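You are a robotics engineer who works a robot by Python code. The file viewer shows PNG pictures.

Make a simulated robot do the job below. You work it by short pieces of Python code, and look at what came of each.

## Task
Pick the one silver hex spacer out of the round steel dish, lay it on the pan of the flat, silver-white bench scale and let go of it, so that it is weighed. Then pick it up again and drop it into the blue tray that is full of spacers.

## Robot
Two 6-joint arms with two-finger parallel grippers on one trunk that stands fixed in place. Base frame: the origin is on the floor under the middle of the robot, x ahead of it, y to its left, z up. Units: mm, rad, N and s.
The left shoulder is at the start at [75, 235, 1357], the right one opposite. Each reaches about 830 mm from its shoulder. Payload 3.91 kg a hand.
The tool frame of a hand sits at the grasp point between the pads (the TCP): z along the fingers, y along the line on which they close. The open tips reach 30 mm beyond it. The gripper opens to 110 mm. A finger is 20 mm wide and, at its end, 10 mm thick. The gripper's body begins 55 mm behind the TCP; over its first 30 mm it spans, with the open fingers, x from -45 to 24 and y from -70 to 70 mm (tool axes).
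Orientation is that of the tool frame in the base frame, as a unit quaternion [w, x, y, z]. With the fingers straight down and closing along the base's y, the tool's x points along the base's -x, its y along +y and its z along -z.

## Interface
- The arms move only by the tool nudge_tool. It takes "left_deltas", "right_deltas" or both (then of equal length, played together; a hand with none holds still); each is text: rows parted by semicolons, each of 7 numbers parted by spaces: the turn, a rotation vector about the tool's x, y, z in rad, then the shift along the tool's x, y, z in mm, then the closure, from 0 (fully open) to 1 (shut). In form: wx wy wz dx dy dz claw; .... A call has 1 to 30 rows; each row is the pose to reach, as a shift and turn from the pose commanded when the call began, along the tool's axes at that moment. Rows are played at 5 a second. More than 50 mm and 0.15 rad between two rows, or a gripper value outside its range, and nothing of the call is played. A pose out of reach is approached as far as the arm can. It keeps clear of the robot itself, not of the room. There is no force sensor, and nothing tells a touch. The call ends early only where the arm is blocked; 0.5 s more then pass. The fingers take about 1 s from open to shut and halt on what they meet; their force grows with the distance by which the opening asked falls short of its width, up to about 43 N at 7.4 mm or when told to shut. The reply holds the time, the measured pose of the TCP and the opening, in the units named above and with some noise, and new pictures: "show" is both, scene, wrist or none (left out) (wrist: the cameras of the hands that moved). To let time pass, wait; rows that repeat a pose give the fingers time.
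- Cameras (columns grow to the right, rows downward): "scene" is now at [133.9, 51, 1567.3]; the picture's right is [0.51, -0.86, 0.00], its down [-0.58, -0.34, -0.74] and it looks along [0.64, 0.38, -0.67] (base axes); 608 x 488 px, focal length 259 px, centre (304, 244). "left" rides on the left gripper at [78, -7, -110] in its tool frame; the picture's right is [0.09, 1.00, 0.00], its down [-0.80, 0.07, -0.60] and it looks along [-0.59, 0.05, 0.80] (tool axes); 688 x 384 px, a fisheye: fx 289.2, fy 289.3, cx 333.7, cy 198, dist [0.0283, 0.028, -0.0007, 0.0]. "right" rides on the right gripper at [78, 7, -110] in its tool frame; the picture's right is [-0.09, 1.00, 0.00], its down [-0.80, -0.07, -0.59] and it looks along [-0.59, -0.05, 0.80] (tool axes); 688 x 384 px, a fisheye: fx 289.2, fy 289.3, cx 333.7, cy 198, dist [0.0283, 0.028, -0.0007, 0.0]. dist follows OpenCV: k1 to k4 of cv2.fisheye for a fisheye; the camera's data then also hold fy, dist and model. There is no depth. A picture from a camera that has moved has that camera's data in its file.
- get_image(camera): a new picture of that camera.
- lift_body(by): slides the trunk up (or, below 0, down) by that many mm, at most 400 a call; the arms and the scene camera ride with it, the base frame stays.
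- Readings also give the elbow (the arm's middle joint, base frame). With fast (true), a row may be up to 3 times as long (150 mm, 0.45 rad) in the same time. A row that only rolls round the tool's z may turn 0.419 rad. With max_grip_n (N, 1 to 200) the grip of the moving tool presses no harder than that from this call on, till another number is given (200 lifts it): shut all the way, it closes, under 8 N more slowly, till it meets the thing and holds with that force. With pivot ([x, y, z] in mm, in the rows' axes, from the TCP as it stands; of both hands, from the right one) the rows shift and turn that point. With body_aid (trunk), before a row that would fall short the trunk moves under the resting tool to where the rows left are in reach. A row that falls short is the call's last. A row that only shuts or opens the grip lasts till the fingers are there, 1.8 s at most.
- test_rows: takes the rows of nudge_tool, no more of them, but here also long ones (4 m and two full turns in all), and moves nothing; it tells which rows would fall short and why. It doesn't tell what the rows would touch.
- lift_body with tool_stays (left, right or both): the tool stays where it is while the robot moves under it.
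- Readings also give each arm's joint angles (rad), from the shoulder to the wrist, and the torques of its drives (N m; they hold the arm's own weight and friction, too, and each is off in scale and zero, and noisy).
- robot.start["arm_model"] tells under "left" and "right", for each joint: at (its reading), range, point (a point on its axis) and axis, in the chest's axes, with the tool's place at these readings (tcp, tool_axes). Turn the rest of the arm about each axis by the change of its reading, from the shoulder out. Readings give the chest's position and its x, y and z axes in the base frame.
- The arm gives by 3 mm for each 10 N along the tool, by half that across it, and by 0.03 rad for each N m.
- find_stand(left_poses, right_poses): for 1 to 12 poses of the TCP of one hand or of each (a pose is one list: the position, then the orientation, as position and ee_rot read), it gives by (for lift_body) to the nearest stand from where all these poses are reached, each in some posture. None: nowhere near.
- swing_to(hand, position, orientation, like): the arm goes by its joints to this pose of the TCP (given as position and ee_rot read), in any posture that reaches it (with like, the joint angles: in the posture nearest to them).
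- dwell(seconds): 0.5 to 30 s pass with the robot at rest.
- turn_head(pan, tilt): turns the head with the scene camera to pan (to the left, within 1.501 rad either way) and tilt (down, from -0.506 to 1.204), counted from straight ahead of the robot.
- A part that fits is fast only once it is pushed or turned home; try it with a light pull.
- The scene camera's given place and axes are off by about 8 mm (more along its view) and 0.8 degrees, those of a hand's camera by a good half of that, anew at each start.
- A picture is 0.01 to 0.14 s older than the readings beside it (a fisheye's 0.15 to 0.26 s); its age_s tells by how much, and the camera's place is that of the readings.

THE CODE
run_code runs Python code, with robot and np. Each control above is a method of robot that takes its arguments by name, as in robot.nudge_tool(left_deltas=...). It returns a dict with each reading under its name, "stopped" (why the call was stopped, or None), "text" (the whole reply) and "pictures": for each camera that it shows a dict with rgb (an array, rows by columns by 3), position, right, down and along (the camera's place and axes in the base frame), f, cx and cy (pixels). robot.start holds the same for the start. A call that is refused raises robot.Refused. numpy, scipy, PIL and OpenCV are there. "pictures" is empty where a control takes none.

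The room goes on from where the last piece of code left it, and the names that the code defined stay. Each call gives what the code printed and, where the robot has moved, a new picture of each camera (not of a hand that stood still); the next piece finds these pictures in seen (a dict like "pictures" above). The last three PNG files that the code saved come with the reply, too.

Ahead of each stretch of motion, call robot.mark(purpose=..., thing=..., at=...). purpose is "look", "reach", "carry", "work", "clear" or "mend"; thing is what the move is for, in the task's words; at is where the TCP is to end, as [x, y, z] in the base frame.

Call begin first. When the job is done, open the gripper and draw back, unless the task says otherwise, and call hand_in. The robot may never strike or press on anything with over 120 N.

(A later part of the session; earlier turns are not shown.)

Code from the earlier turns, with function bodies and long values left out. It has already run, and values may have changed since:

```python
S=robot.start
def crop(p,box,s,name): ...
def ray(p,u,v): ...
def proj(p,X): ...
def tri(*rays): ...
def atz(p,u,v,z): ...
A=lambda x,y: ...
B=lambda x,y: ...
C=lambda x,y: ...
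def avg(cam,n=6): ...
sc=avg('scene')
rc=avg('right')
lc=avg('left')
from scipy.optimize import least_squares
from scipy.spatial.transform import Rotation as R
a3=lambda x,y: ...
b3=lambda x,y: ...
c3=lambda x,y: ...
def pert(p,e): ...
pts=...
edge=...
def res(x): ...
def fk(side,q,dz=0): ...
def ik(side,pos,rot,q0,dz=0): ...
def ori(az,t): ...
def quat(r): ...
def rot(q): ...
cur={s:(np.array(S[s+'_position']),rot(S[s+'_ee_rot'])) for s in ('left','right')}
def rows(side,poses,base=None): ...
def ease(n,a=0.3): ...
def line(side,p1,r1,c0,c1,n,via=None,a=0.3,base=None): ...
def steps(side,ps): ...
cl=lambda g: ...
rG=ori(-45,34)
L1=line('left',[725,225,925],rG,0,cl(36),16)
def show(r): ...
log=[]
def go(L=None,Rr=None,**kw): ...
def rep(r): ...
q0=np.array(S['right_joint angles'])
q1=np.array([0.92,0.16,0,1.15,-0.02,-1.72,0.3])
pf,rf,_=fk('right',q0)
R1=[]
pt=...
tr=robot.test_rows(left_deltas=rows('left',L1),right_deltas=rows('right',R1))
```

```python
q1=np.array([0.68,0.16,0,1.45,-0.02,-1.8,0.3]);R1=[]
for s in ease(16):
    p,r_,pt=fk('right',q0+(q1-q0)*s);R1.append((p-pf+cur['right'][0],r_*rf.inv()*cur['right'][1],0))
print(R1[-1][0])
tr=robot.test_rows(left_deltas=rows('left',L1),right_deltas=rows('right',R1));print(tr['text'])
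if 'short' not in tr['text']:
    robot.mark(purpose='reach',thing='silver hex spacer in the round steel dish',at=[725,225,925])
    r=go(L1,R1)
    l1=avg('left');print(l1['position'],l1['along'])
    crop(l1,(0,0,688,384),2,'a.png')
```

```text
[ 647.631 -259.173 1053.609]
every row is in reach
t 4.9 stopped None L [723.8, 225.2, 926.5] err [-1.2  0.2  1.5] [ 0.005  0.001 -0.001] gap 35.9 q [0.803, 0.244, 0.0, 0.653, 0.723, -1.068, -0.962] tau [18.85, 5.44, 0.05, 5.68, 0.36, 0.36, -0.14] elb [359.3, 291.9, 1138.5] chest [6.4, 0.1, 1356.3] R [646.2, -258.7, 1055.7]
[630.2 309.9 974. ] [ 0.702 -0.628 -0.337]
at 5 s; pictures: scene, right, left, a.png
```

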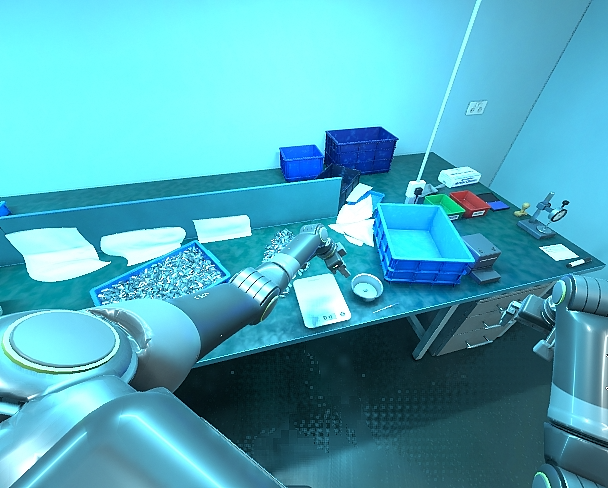

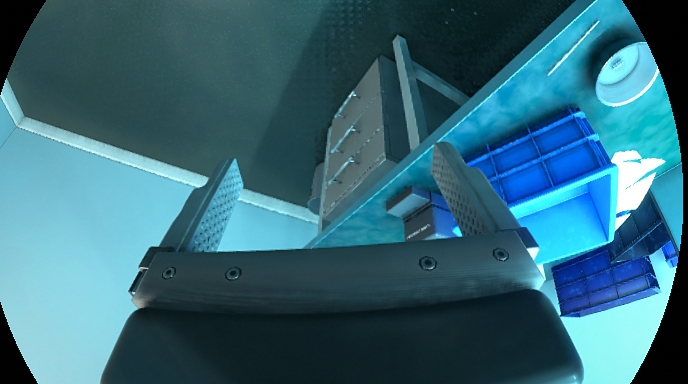

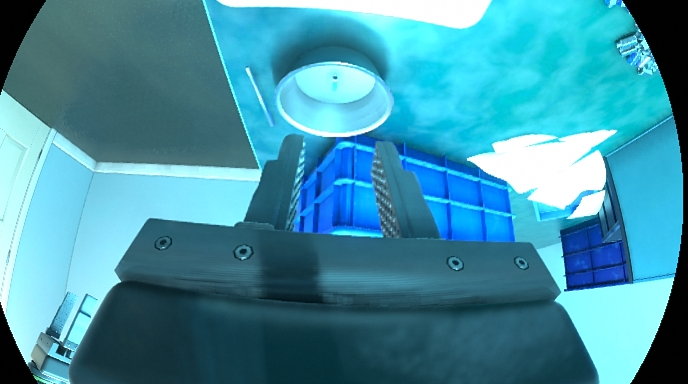

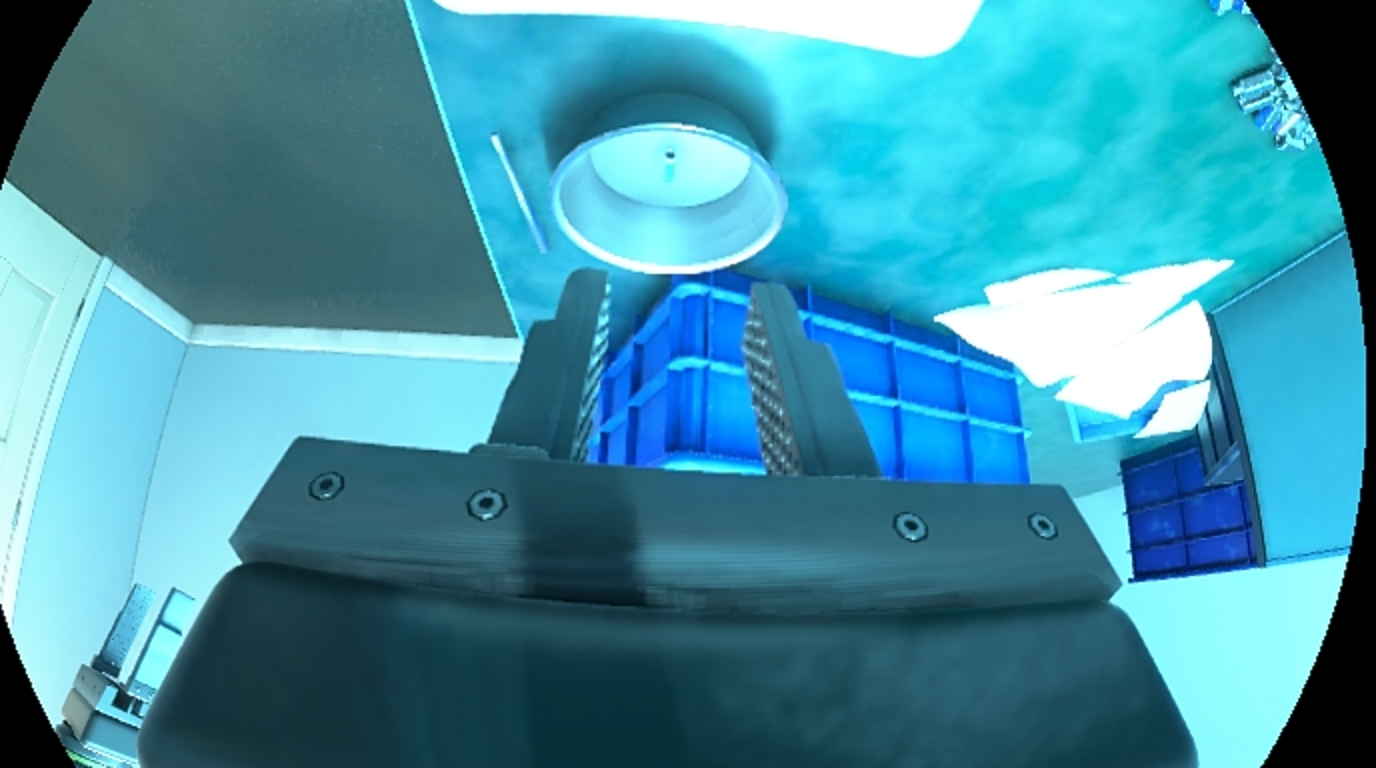

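```python
r1=avg('right');s1=avg('scene')
crop(l1,(230,30,410,180),7,'a.png')
crop(r1,(530,0,688,150),7,'b.png')
crop(lc,(190,110,490,230),5,'c.png')
rt=rot(r['left_ee_rot']);pt=np.array(r['left_position'])
for y in (-18,18):
    for xx in (10,-10): print(y,xx,proj(l1,pt+rt.apply([xx,y,30])))
print(proj(l1,[806,145,756]),proj(r1,[806,145,756]))
```

```text
-18 10 [300.637 143.062]
-18 -10 [299.66  174.643]
18 10 [367.455 148.395]
18 -10 [362.25  179.327]
[334.117  84.133] [618.518  61.577]
at 5 s; pictures: a.png, b.png, c.png
```

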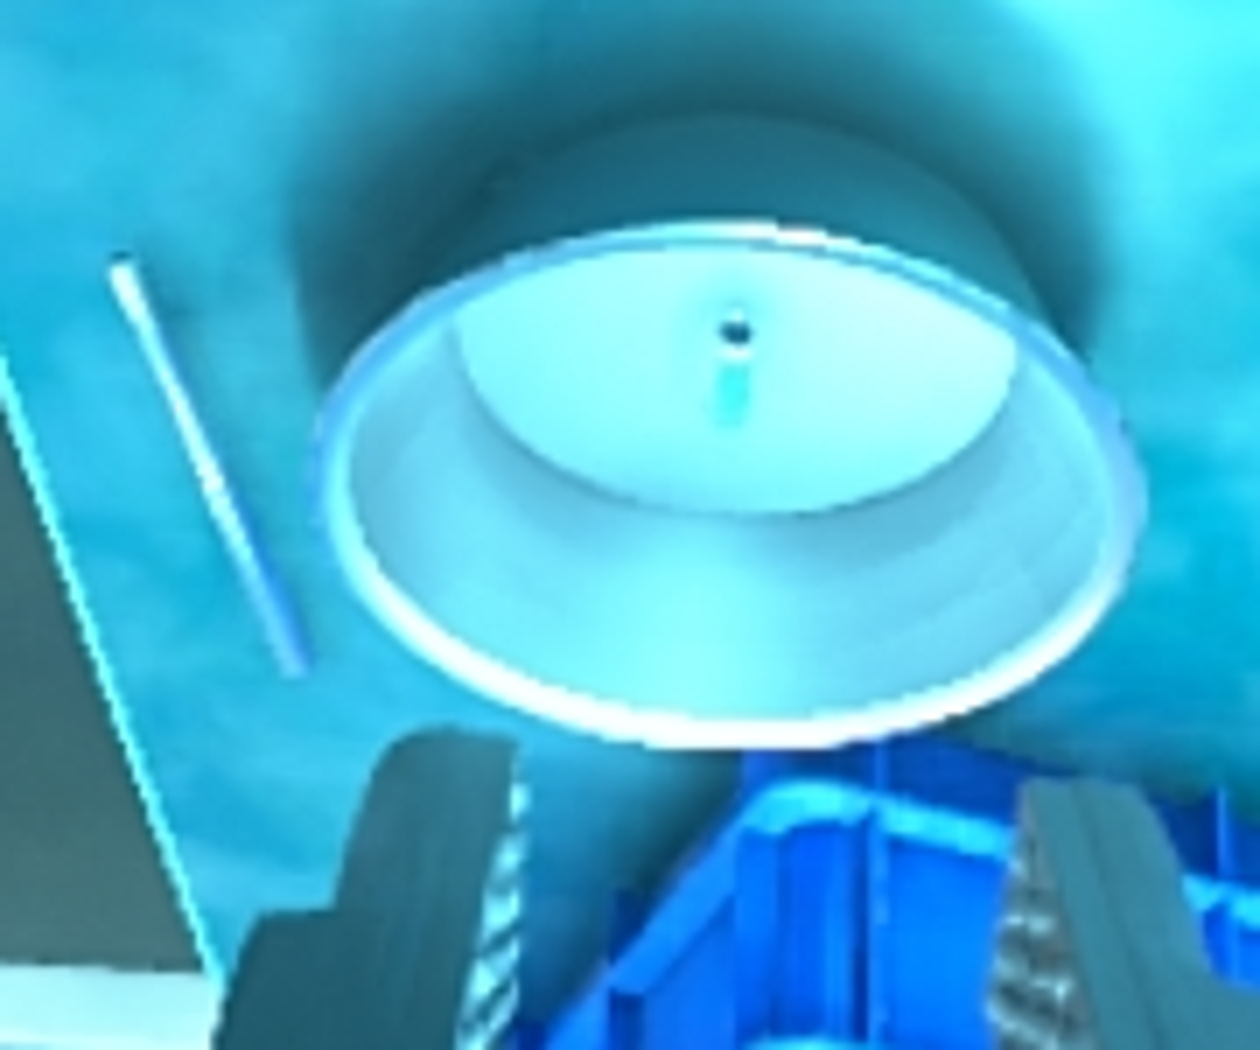

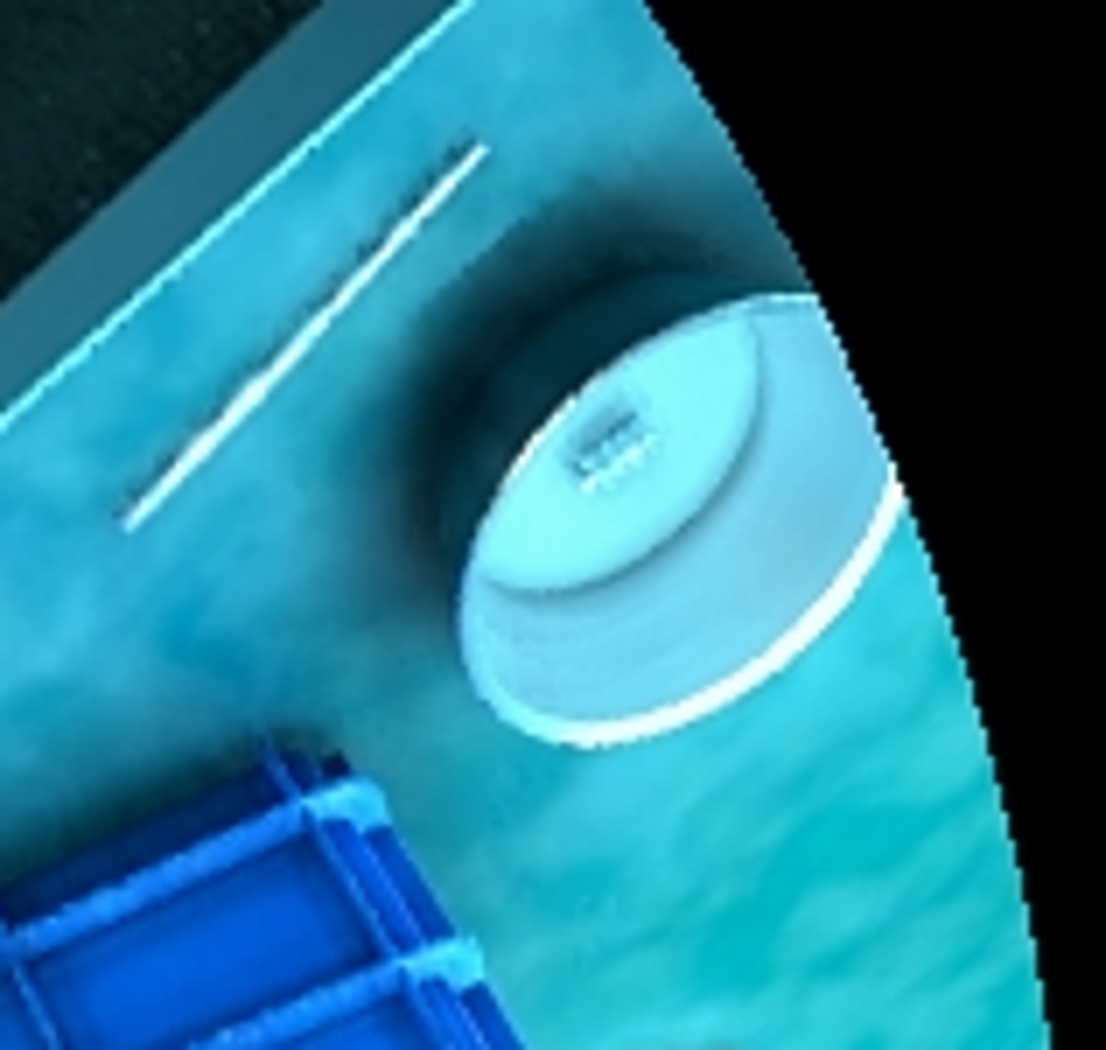

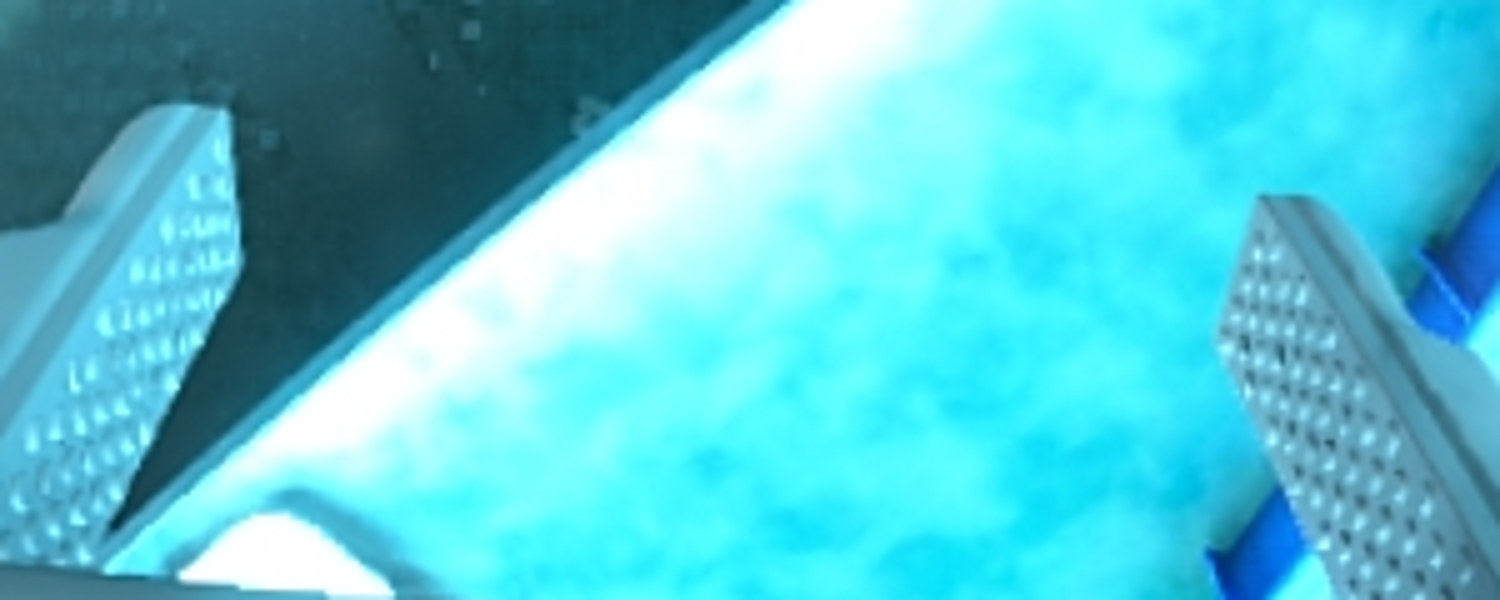

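```python
def Rc(p):
    U,_,V=np.linalg.svd(np.c_[p['right'],p['down'],p['along']]);return U@V
Ml=np.array([[0.0872,0.9962,0],[-0.8011,0.0701,-0.5944],[-0.5921,0.0518,0.8042]]).T
U,_,V=np.linalg.svd(Ml);Ml=U@V;tl=np.array([78,-6.8,-110.])
def toolof(p):
    Rt=Rc(p)@Ml.T;return p['position']-Rt@tl,R.from_matrix(Rt)
def pertc(p,e):
    q=dict(p);M=Rc(p);q['position']=p['position']+M@e[:3];M=M@R.from_rotvec(e[3:6]).as_matrix()
    q['right'],q['down'],q['along']=M.T;return q
print(toolof(lc)[0],toolof(l1)[0],(toolof(l1)[1]*rG.inv()).as_rotvec())
views={'sc':(0,sc),'rc':(1,rc),'lc':(2,lc),'r1':(1,r1),'l1':(2,l1)}
La=lambda x,y:(230+x/7-.5,30+y/7-.5)
Rb=lambda x,y:(530+x/7-.5,y/7-.5)
Lc=lambda x,y:(190+x/5-.5,110+y/5-.5)
L2=lambda x,y:(x/2-.5,y/2-.5)
vn=['sc','rc','lc']
PT={n:([(vn[c],uv) for c,uv in ob],h) for n,(ob,h) in pts.items() if n not in('rim','tray_fl')}
PT['spacer']=(PT['spacer'][0]+[('l1',La(734,366)),('r1',Rb(612,452))],None)
PT['tw'][0].extend([('l1',La(120,263)),('r1',Rb(485,148))])
PT['tw2'][0].extend([('l1',La(297,672)),('r1',Rb(125,526))])
PT['papertip']=([('sc',A(442,179)),('l1',L2(934,318))],None)
ED=[(vn[c],uv) for c,uv in edge]+[('l1',L2(409,2)),('l1',La(3,375)),('l1',La(215,980)),('l1',L2(517,335)),('r1',Rb(468,3)),('r1',Rb(3,423))]
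RIM=[('l1',La(*q)) for q in [(310,480),(400,335),(560,243),(740,220),(900,250),(1060,350),(1148,500),(1090,630),(920,728),(740,750),(560,722),(400,640)]]+\
    [('r1',Rb(*q)) for q in [(456,610),(490,500),(570,398),(680,322),(790,294),(900,520),(820,640),(700,725),(600,749),(500,715)]]+\
    [('rc',B(*q)) for q in [(111,655),(150,722),(225,750),(320,712),(367,625),(335,550),(140,575)]]
FLO=[('l1',La(*q)) for q in [(455,335),(500,425),(600,492),(750,516),(880,495),(975,430),(1016,355)]]+\
    [('r1',Rb(*q)) for q in [(485,582),(545,596),(620,575),(700,515),(750,440),(765,370)]]+\
    [('rc',B(*q)) for q in [(136,605),(160,657),(222,679),(290,650),(316,592)]]
TIP=[('lc',Lc(230,110),(10,-55,30)),('lc',Lc(1259,196),(10,55,30)),('lc',Lc(242,265),(-10,-55,30)),('lc',Lc(1216,335),(-10,55,30)),('l1',La(518,738),(10,-18,30)),('l1',La(1022,780),(10,18,30))]
def fit(verbose=True):
    global E,GP,XP,CV
    names=list(PT)
    def res(x):
        cs={k:pertc(p,x[6*i:6*i+6]) for k,(i,p) in views.items()}
        zt,hs,ht,th,c,dx,dy,zr,rr,zf,rf,ty,tz,tx=x[18:32];r=[]
        for i,(sp,sr) in enumerate([(6,.010),(3.5,.006),(3.5,.006)]):
            r+=list(x[6*i:6*i+3]/sp/[1,1,1.6])+list(x[6*i+3:6*i+6]/sr)
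        for j,n in enumerate(names):
            X=x[32+3*j:35+3*j];obs,h=PT[n]
            for v,uv in obs: r+=list((proj(cs[v],X)-uv)/0.8)
            if h=='s': r.append((X[2]-zt-hs)/.5)
            elif h=='t': r.append((X[2]-zt-ht)/1)
            elif h: r.append((X[2]-zt-h[0])/h[1])
        def hit(v,uv,z):
            o,d=ray(cs[v],*uv);k=(z-o[2])/d[2];return o+d*k,k/289
        for v,uv in ED:
            X,k=hit(v,uv,zt);r.append((X[0]*np.cos(th)+X[1]*np.sin(th)-c)/(1.2*k))
        for lst,z,rad in ((RIM,zr,rr),(FLO,zf,rf)):
            for v,uv in lst:
                X,k=hit(v,uv,z);r.append((np.hypot(X[0]-dx,X[1]-dy)-rad)/(1.0*k))
        for v,uv,t in TIP:
            p,rt=toolof(views[v][1]);t=np.array(t,float)+[np.sign(t[0])*tx,np.sign(t[1])*ty,tz]
            r+=list((proj(cs[v],p+rt.apply(t))-uv)/0.7)
        r+=[(hs-18)/8,ty/1,tz/1,tx/1,(zf-zt-2)/2]
        return np.array(r)
    def init(n):
        v,uv=PT[n][0][0];return atz(views[v][1],*uv,757)
    x0=np.r_[np.zeros(18),750,15,52,.786,547,805,145,785,58,752,43,0,0,0,np.concatenate([init(n) for n in names])]
    o=least_squares(res,x0,loss='soft_l1',x_scale='jac');x=o.x
    sd=np.sqrt(np.diag(np.linalg.inv(o.jac.T@o.jac)))
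    E=x[:18].reshape(3,6);GP=dict(zip('zt hs ht th c dx dy zr rr zf rf ty tz tx'.split(),x[18:32]));XP={n:x[32+3*j:35+3*j] for j,n in enumerate(names)}
    CV={k:pertc(p,E[i]) for k,(i,p) in views.items()}
    print(o.cost,E);print({k:(round(float(v),2),round(float(s),1)) for (k,v),s in zip(GP.items(),sd[18:32])})
    for j,n in enumerate(names): print(n,XP[n].round(1),sd[32+3*j:35+3*j].round(1))
    if verbose: print(res(x).round(1))
fit()
```

```text
[ 278.629  400.873 1059.525] [724.221 225.613 926.187] [ 0.003  0.    -0.   ]
60.657730934098204 [[ 2.446 -0.066 -1.044 -0.002  0.021 -0.005]
 [ 0.245 -2.168 -1.544  0.    -0.002 -0.003]
 [-2.275  4.258  4.53   0.003 -0.002 -0.002]]
{'zt': (749.51, 2.1), 'hs': (13.33, 2.8), 'ht': (51.69, 6.0), 'th': (0.79, 0.0), 'c': (546.34, 1.4), 'dx': (806.09, 1.5), 'dy': (141.4, 1.5), 'zr': (789.41, 1.9), 'rr': (61.16, 0.5), 'zf': (752.03, 2.2), 'rf': (44.15, 0.7), 'ty': (1.05, 0.5), 'tz': (-0.31, 1.0), 'tx': (-0.59, 0.2)}
spacer [806.2 141.1 756.2] [1.8 1.7 2.3]
button [657.5 174.7 762.8] [2.2 2.1 3.7]
zero [613.8 222.5 762.8] [2.1 2.1 3.7]
g [624.6 207.1 762.8] [2.1 2.1 3.7]
logo [742.8 340.7 762.8] [2.7 2.7 3.7]
sc_nl [550.4 257.3 762.8] [2.  1.9 3.7]
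sc_nr [663.7 145.  762.8] [2.4 2.1 3.7]
sc_fl [695.5 403.7 762.8] [2.5 2.9 3.7]
lone [618.3 407.2 753.5] [2.  2.7 2.9]
tw [730.   82.3 752.5] [1.5 1.8 2.1]
tw2 [820.9  13.1 752.6] [1.8 2.  2.2]
paper [839.7 733.1 757.6] [ 6.9 11.4  9.6]
tray_nr [569.4 611.  801.2] [2.4 6.6 6.5]
tray_nl [177.2 722.2 801.2] [2.2 6.5 6.7]
rib1 [195.5 714.8 751.6] [2.3 4.3 4.5]
rib2 [266.3 695.1 751.3] [2.3 4.2 4.5]
papertip [728.4 282.4 927.8] [5.8 1.5 3.1]
[ 0.4 -0.  -0.1 -0.2  2.1 -0.5  0.1 -0.6 -0.3  0.  -0.3 -0.6 -0.7  1.2  0.8  0.5 -0.3 -0.3  0.3  0.1 -0.3  0.1 -0.  -0.3  0.3  0.2 -0.   0.2  0.
  0.1  0.  -0.1  0.  -0.   0.   0.  -0.3  0.1 -0.1  0.1  0.  -0.5 -0.2 -0.3 -0.   0.  -0.4  0.5  0.4  0.3 -0.6  0.  -0.1  0.4 -1.5 -0.  -0.4 -0.1
 -0.4 -0.  -0.2  0.1  0.   0.1  0.3  0.1  0.1 -0.   0.1 -0.5 -0.1 -0.3  0.4  0.2 -0.2 -0.6  0.5  0.7 -1.2  0.1 -0.1  0.1 -0.2 -0.2 -0.3  0.5 -0.
  0.3  0.1  0.1  0.1  0.6  0.2  0.2  0.  -0.2 -0.3 -0.2 -0.1 -0.   0.1  0.2  0.1  0.   0.  -0.  -1.  -0.1 -0.3 -0.   0.3 41.2  0.1  0.1 -0.2  0.3
  0.3  0.  -0.2 -0.6 -0.6 -0.9  0.5  0.4 -0.2 -0.1 -1.   0.9  0.7  0.3 -0.8  0.2  0.1 -0.3 -2.7 -0.4  1.   1.  -0.7  0.5 -0.4  0.2  0.4  0.3 -0.1
  0.4  0.8  0.6  0.4  0.3 -0.   0.7  0.9  0.3 -0.6 -0.9 -0.9  0.2 -1.3 -0.5  0.1 -1.5  0.1  0.2  0.5 -0.4 -0.3 -1.  -0.3  0.2  0.3  0.2  0.2  0.2
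  0.2  0.3  0.1  0.2 -0.1 -0.1 -0.4 -0.1 -0.5 -0.4  0.1 -0.6 -0.6  0.7  0.4  0.2  0.9  0.2 -0.6  1.  -0.3 -0.6  0.3]
at 5 s; pictures: none, as the robot has not moved
```

```python
del PT['papertip']; fit(False)
a_=atz(CV['l1'],*La(737,358),760);b_=atz(CV['l1'],*La(729,428),760);print('top',a_,b_,np.degrees(np.arctan2(*(b_-a_)[[1,0]])),atz(CV['l1'],*La(735,331),756))
crop(s1,(80,225,250,350),7,'a.png')
print('scale',[XP[k].round() for k in ('sc_nl','sc_nr','sc_fl')])
qL=r['left_joint angles']
for dz in (-330,-360,-400):
    print(dz)
    for n,p,rr in [('hover',[725,225,925],rG),('pre',[790,157,835],rG),('grasp',[800,147,782],rG),('grasp-50',[800,147,782],ori(-50,34)),('scale',[675,290,793],rG),('scale up',[675,290,860],rG),('tray',[450,740,880],ori(20,20)),('tray',[450,740,850],ori(20,34))]:
        q,e=ik('left',np.array(p)-[3,2,0],rr,qL,dz);print('  ',n,q.round(2),round(e,1),fk('left',q,dz)[2][3].round())
```

```text
20.14863133186561 [[ 1.218 -0.944 -1.32  -0.002  0.022 -0.006]
 [ 0.649 -1.836 -1.738  0.    -0.001 -0.003]
 [-2.527  4.011  4.578  0.002 -0.    -0.001]]
{'zt': (750.01, 2.0), 'hs': (13.34, 2.8), 'ht': (51.52, 6.0), 'th': (0.79, 0.0), 'c': (546.75, 1.4), 'dx': (806.03, 1.5), 'dy': (141.84, 1.5), 'zr': (789.95, 1.8), 'rr': (61.08, 0.5), 'zf': (752.67, 2.2), 'rf': (44.09, 0.7), 'ty': (1.04, 0.5), 'tz': (-0.26, 1.0), 'tx': (-0.59, 0.2)}
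spacer [806.2 141.6 756.8] [1.8 1.7 2.3]
button [657.7 175.2 763.4] [2.2 2.1 3.7]
zero [614.  223.  763.3] [2.1 2.1 3.7]
g [624.8 207.6 763.4] [2.1 2.1 3.7]
logo [743.  341.2 763.4] [2.7 2.7 3.7]
sc_nl [550.5 257.9 763.3] [2.  1.9 3.7]
sc_nr [663.8 145.5 763.3] [2.4 2.1 3.7]
sc_fl [695.6 404.3 763.4] [2.5 2.9 3.7]
lone [618.5 407.8 754. ] [2.  2.7 2.8]
tw [730.2  82.9 753.1] [1.5 1.8 2.1]
tw2 [821.   13.6 753.1] [1.8 2.  2.1]
paper [839.9 733.7 758.1] [ 6.9 11.3  9.6]
tray_nr [569.6 611.8 801.5] [2.4 6.6 6.5]
tray_nl [177.4 722.5 801.5] [2.2 6.5 6.6]
rib1 [195.7 715.1 752. ] [2.2 4.3 4.5]
rib2 [266.4 695.4 751.8] [2.2 4.1 4.5]
top [802.8 145.3 760. ] [814.5 133.5 760. ] -45.24381035610401 [801.1 146.1 756. ]
scale [array([551., 258., 763.]), array([664., 146., 763.]), array([696., 404., 763.])]
-330
   hover [ 1.1   0.41  0.    1.16  0.77 -1.75 -0.5 ] 0.0 [412. 320. 913.]
   pre [ 1.2   0.23  0.    0.67  0.62 -1.39 -0.67] 0.0 [429. 251. 930.]
   grasp [ 1.23  0.19  0.    0.43  0.63 -1.2  -0.78] 0.0 [432. 237. 938.]
   grasp-50 [ 1.32  0.2   0.    0.22  0.71 -1.15 -0.95] 0.0 [440. 232. 970.]
   scale [ 0.75  0.49  0.    1.34  0.87 -1.61 -0.6 ] 0.0 [336. 374. 823.]
   scale up [ 0.85  0.54  0.    1.37  0.91 -1.72 -0.52] 0.0 [356. 382. 856.]
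   tray [ 0.27  1.48  0.    1.09  1.4  -1.42 -0.07] 0.0 [ 134.  581. 1005.]
   tray [-0.18  1.64  0.    1.27  1.69 -0.83 -0.  ] 0.0 [  84.  584. 1047.]
-360
   hover [ 1.16  0.42  0.    1.14  0.78 -1.79 -0.49] 0.0 [419. 319. 904.]
   pre [ 1.24  0.24  0.    0.69  0.63 -1.44 -0.65] 0.0 [433. 252. 914.]
   grasp [ 1.24  0.2   0.    0.5   0.63 -1.28 -0.73] 0.0 [433. 239. 913.]
   grasp-50 [ 1.3   0.21  0.    0.37  0.68 -1.26 -0.87] 0.0 [438. 238. 934.]
   scale [ 0.79  0.52  0.    1.36  0.89 -1.66 -0.56] 0.0 [345. 378. 807.]
   scale up [ 0.9   0.56  0.    1.38  0.94 -1.77 -0.49] 0.0 [366. 384. 843.]
   tray [ 0.33  1.51  0.    1.07  1.4  -1.48 -0.08] 0.0 [139. 581. 988.]
   tray [-0.26  1.75  0.    1.26  1.85 -0.79 -0.03] 0.0 [  88.  580. 1056.]
-400
   hover [ 1.24  0.44  0.    1.1   0.8  -1.84 -0.47] 0.0 [427. 318. 893.]
   pre [ 1.3   0.26  0.    0.69  0.64 -1.5  -0.62] 0.0 [438. 253. 897.]
   grasp [ 1.28  0.22  0.    0.55  0.62 -1.36 -0.69] 0.0 [437. 241. 887.]
   grasp-50 [ 1.33  0.23  0.    0.44  0.68 -1.34 -0.82] 0.0 [441. 241. 905.]
   scale [ 0.85  0.54  0.    1.38  0.92 -1.73 -0.52] 0.0 [357. 382. 787.]
   scale up [ 0.97  0.58  0.    1.37  0.96 -1.83 -0.45] 0.0 [378. 385. 827.]
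   tray [ 0.45  1.52  0.    1.04  1.36 -1.59 -0.1 ] 0.0 [149. 579. 960.]
   tray [-0.32  1.87  0.    1.22  2.03 -0.8  -0.1 ] 4.9 [  98.  570. 1053.]
at 5 s; pictures: a.png
```

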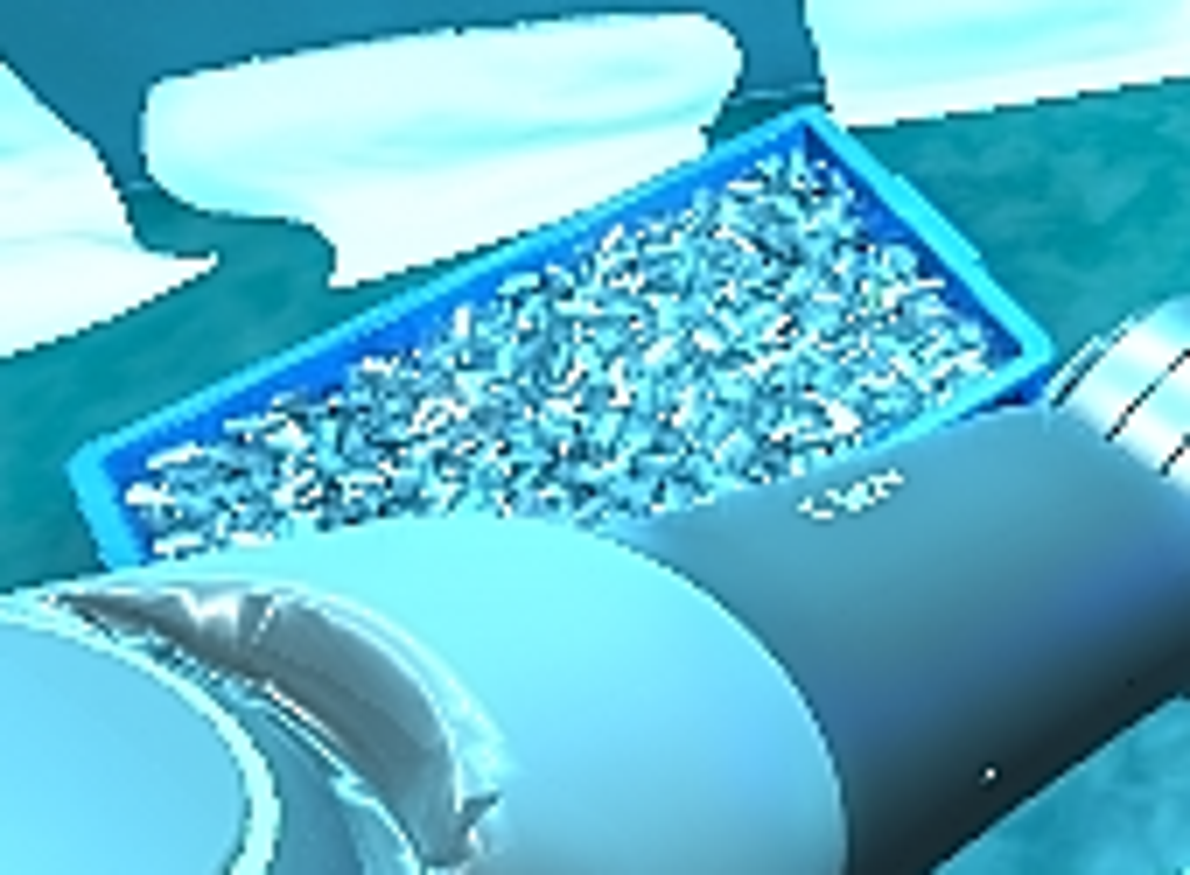

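```python
robot.mark(purpose='reach',thing='silver hex spacer in the round steel dish',at=[725,225,925])
r=robot.lift_body(by=-330,tool_stays='left');rep(r)
l2=avg('left');print(toolof(l2)[0],(toolof(l2)[1]*rG.inv()).as_rotvec())
crop(l2,(230,30,410,180),7,'a.png')
```

```text
t 10.4 stopped None L [723.8, 226.2, 928.0] err [-1.2  1.2  3. ] [ 0.003 -0.001  0.001] gap 35.9 q [1.093, 0.415, 0.0, 1.185, 0.777, -1.765, -0.497] tau [19.41, 6.6, 0.42, 5.09, 0.03, 0.49, -0.05] elb [410.8, 323.4, 914.2] chest [6.2, -0.4, 1027.9] R [646.5, -260.1, 724.7]
[724.104 226.453 927.501] [ 0.004 -0.002  0.001]
at 10 s; pictures: scene, right, a.png
```

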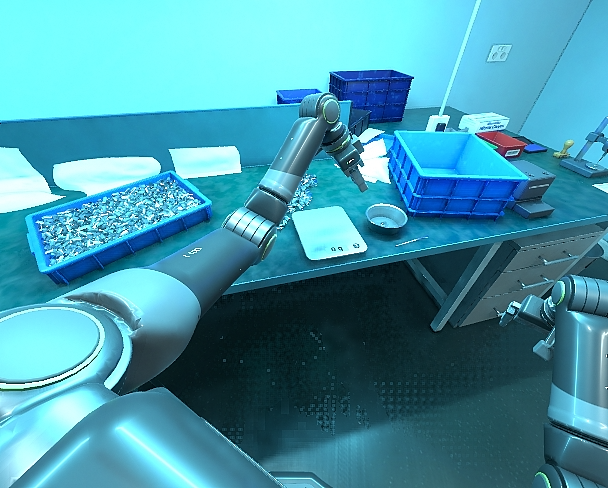

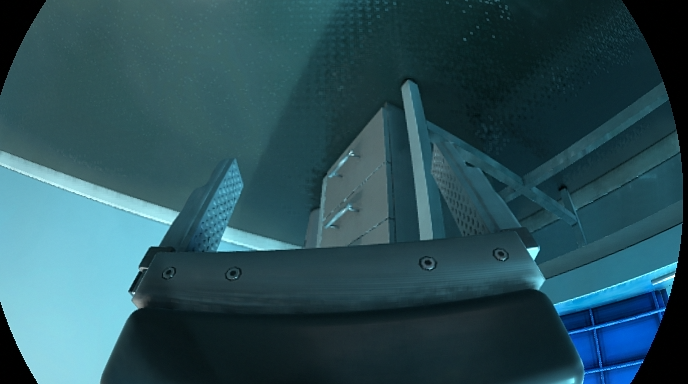

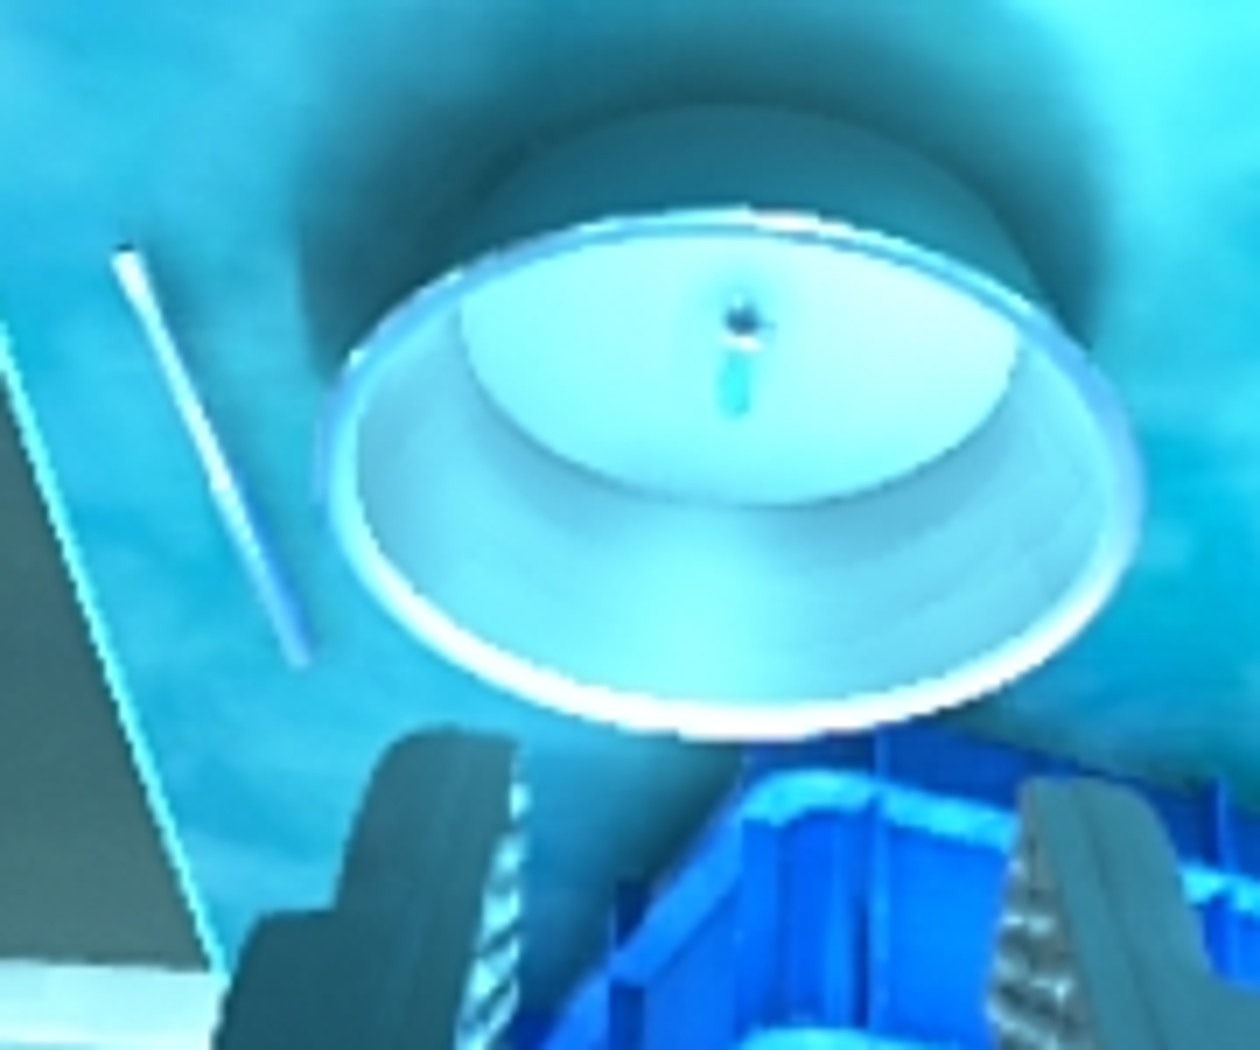

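```python
s2=avg('scene')
Kt=np.array([9.4,0,29.8])
hdir=np.array([1,-1,0])/2**.5
cur['left']=toolof(l2)
spc=XP['spacer'].copy()
Kpre=np.r_[spc[:2],752.5+22]-hdir*9
tcp=Kpre-rG.apply(Kt);print(tcp)
L=line('left',tcp,rG,cl(36),cl(28),9,via=[tcp+[-12,12,70]],a=.45)
print(steps('left',L));tr=robot.test_rows(left_deltas=rows('left',L));print(tr['text'])
if 'short' not in tr['text']:
    robot.mark(purpose='reach',thing='silver hex spacer in the round steel dish',at=[float(v) for v in tcp])
    r=go(L);l3=avg('left');print(toolof(l3)[0],(toolof(l3)[1]*rG.inv()).as_rotvec())
    crop(l3,(220,40,450,220),6,'a.png')
```

```text
[793.531 154.208 804.462]
(np.float64(30.066671241185766), 0.0008151610266413443)
every row is in reach
t 12.9 stopped None L [795.4, 153.4, 803.1] err [ 1.9 -0.8 -1.4] [-0.005  0.002  0.003] gap 28.1 q [1.183, 0.215, 0.0, 0.606, 0.625, -1.314, -0.709] tau [21.9, 5.47, 0.71, 5.97, 0.19, 0.39, -0.12] elb [427.4, 249.6, 927.0] chest [6.5, -0.8, 1027.9] R [646.6, -260.4, 724.2]
[795.654 152.892 804.231] [-0.003  0.003  0.005]
at 13 s; pictures: scene, left, a.png
```

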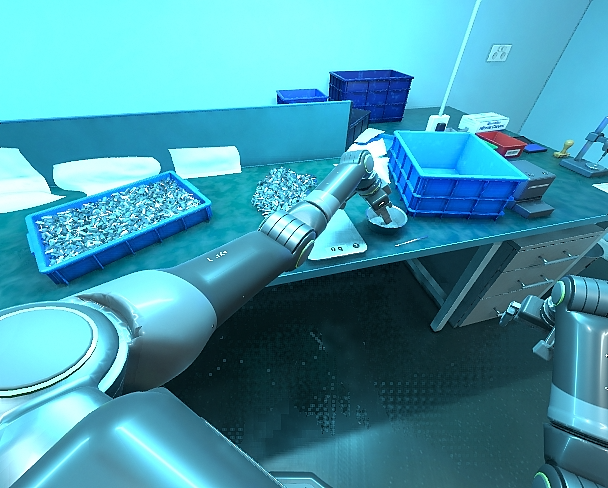

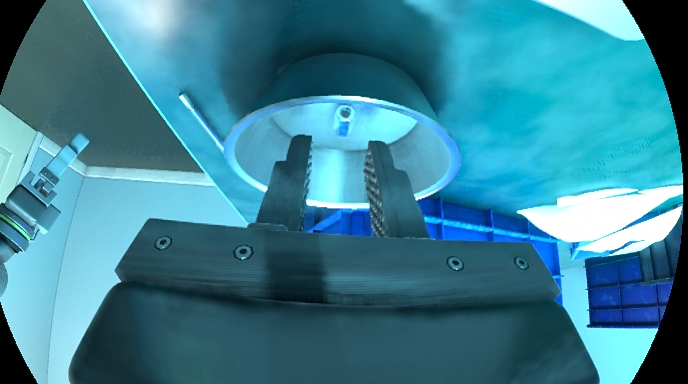

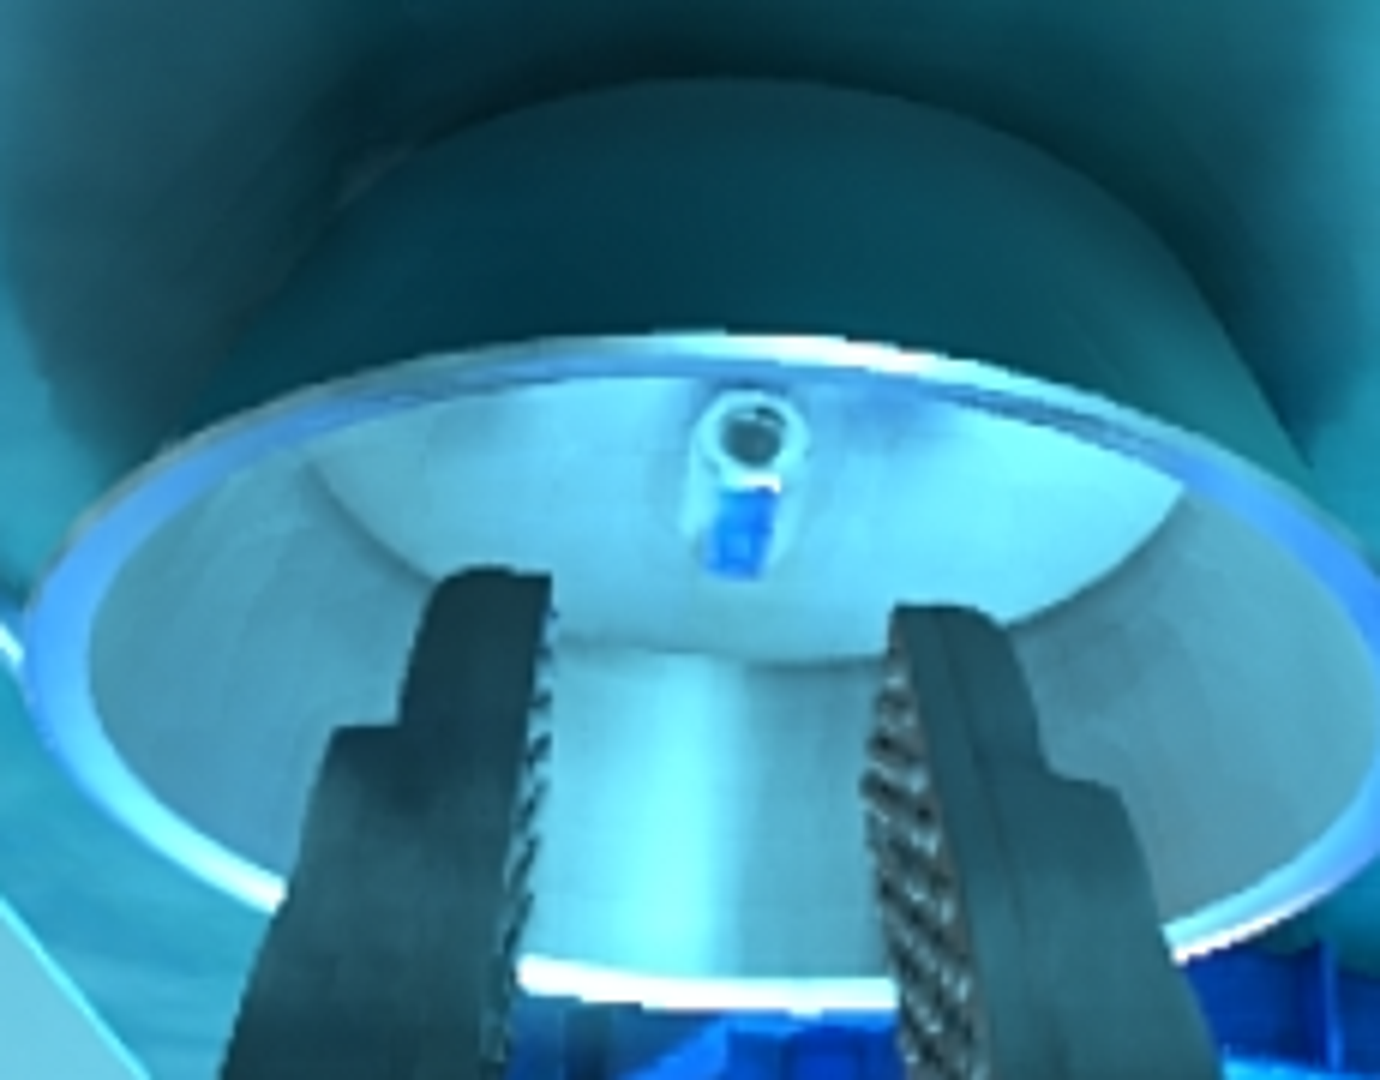

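```python
views['l2']=(2,l2);views['l3']=(2,l3);views['s2']=(0,s2)
Lb=lambda x,y:(220+x/6-.5,40+y/6-.5)
PT['hole']=([('l1',La(735,331)),('l2',La(741,319)),('l3',Lb(751,438))],None)
PT['topnear']=([('l1',La(737,357)),('l2',La(740,347)),('l3',Lb(751,487))],None)
PT['topfar']=([('l1',La(729,428)),('l2',La(734,418)),('l3',Lb(734,578))],None)
PT['tw'][0].extend([('l2',La(124,254)),('l3',(181.5,94.5))])
PT['tw2'][0].extend([('l2',La(301,662))])
RIM+=[('l3',Lb(*q)) for q in [(22,640),(100,505),(300,388),(520,339),(720,329),(950,358),(1150,420),(1320,520),(1300,925),(1185,963),(850,1011),(600,1003),(270,912),(100,810)]]
FLO+=[('l3',Lb(*q)) for q in [(310,470),(370,545),(430,588),(600,645),(800,667),(1050,612),(1140,552),(1183,492)]]
TIP+=[('l3',Lb(551,577),(10,-14.05,30)),('l3',Lb(895,606),(10,14.05,30))]
fit()
p3,r3=toolof(l3);K3=p3+r3.apply([10+GP['tx'],0,30+GP['tz']]);print('K',K3)
mid=(XP['topnear']+XP['topfar'])/2;print('mid',mid,XP['topfar']-XP['topnear'])
print('width',np.linalg.norm(atz(CV['l3'],*Lb(692,438),XP['hole'][2])-atz(CV['l3'],*Lb(809,438),XP['hole'][2])))
crop(l3,(315,85,375,150),16,'a.png')
crop(s2,(280,180,440,270),8,'b.png')
```

```text
45.22278616890743 [[ 1.474 -2.037 -2.931 -0.     0.02  -0.006]
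 [ 1.97  -0.374 -1.491  0.     0.    -0.003]
 [-3.897  3.369  4.183 -0.002  0.008 -0.   ]]
{'zt': (751.21, 1.4), 'hs': (11.9, 2.7), 'ht': (50.28, 5.9), 'th': (0.79, 0.0), 'c': (548.41, 1.0), 'dx': (806.98, 1.1), 'dy': (143.73, 1.0), 'zr': (791.33, 1.1), 'rr': (60.91, 0.4), 'zf': (754.27, 1.2), 'rf': (43.95, 0.6), 'ty': (1.1, 0.3), 'tz': (-0.24, 1.0), 'tx': (-0.55, 0.2)}
spacer [806.7 143.2 758.5] [1.5 1.3 1.7]
button [659.4 177.5 763.1] [2.  1.7 3.1]
zero [615.7 225.3 763.1] [1.8 1.8 3.1]
g [626.5 209.9 763.1] [1.9 1.8 3.1]
logo [744.9 344.1 763.1] [2.4 2.4 3.1]
sc_nl [552.1 260.5 763.1] [1.8 1.7 3.1]
sc_nr [665.6 147.7 763.1] [2.2 1.7 3.1]
sc_fl [697.4 407.4 763.1] [2.2 2.6 3.1]
lone [619.7 409.9 755.1] [1.8 2.4 2.4]
tw [732.3  84.8 753.9] [1.1 1.3 1.4]
tw2 [822.9  15.9 753.7] [1.5 1.5 1.5]
paper [842.5 739.2 757.4] [ 6.7 11.2  9.2]
tray_nr [570.8 615.6 801.5] [2.2 6.4 6. ]
tray_nl [176.4 725.9 801.5] [1.7 5.7 6.1]
rib1 [195.  717.7 753.2] [1.7 3.8 4.2]
rib2 [266.1 698.3 753. ] [1.9 3.7 4.3]
hole [796.  153.6 764.3] [4.5 3.7 4.5]
topnear [797.3 152.7 768.3] [3.7 3.2 3.7]
topfar [811.5 139.4 765.4] [3.7 3.1 3.3]
[ 0.2 -0.3 -0.3 -0.   2.  -0.6  0.6 -0.1 -0.3  0.   0.  -0.5 -1.1  1.   0.7 -0.4  1.3 -0.1  0.4  0.4 -0.6 -0.2  0.3  0.   0.4 -0.  -0.1  0.4  0.
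  0.1  0.  -0.1  0.1 -0.   0.1  0.  -0.3  0.2 -0.1  0.1  0.  -0.4 -0.1 -0.2  0.   0.  -0.5  0.5  0.6  0.4 -0.9 -0.1 -0.1  0.4 -1.3 -0.  -0.4 -0.
 -0.4  0.1 -0.1  0.1  0.   0.3  0.3  0.2  0.1 -0.1  0.2 -0.6 -0.2  0.1  1.9  0.1 -0.4  0.   0.4  1.1 -1.1 -0.7  0.4  0.5 -1.1  0.2  0.   0.7 -0.7
 -0.2 -0.2 -0.8  0.3  0.3 -0.   0.3  0.1  0.1  0.1  0.6  0.2  0.2 -0.  -0.2 -0.2 -0.1 -0.   0.   0.2  0.1  0.1  0.   0.  -0.  -1.1 -0.1 -0.4 -0.
  1.1 -0.6 -1.1  0.6  0.  -0.   0.8 -0.4 -0.9  0.5  0.  -0.   1.1 -0.4 -0.9  0.4 -0.   0.  -0.3  0.3  0.3  0.1 -0.1 -0.5 -0.6 -1.   0.4  0.2 -0.1
  0.3 -0.4  0.2  0.5  0.7 -0.4  0.  -0.1  0.4 -1.6  0.6  1.6  1.1 -1.2 -0.4 -1.3 -0.2  0.2  0.3  0.1  0.7  1.   0.7  0.4  0.3  0.1  1.   1.2  0.6
 -0.3 -0.9 -0.8  0.5 -1.  -0.4  0.1 -1.6 -1.4 -1.   0.8  1.1  1.3 -0.  -1.4 -3.   4.1  1.8 -0.1  1.4 -2.7 -2.   0.6  0.5  0.6 -0.6 -0.7 -1.6 -1.1
  0.4  0.4  0.3  0.2  0.2  0.1  0.2  0.1  0.3  0.1  0.1 -0.2  0.4  0.7 -1.2  0.1  0.4  0.2 -0.6 -0.5 -0.1 -1.  -0.2 -0.1 -0.6 -1.3  0.7  0.6  0.2
  1.1  0.4  0.2 -0.1  0.4 -0.1 -0.8  1.1 -0.2 -0.6  0.5]
K [801.812 146.611 774.271]
mid [804.425 146.042 766.871] [ 14.168 -13.382  -2.855]
width 10.04390362359174
at 13 s; pictures: a.png, b.png
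```

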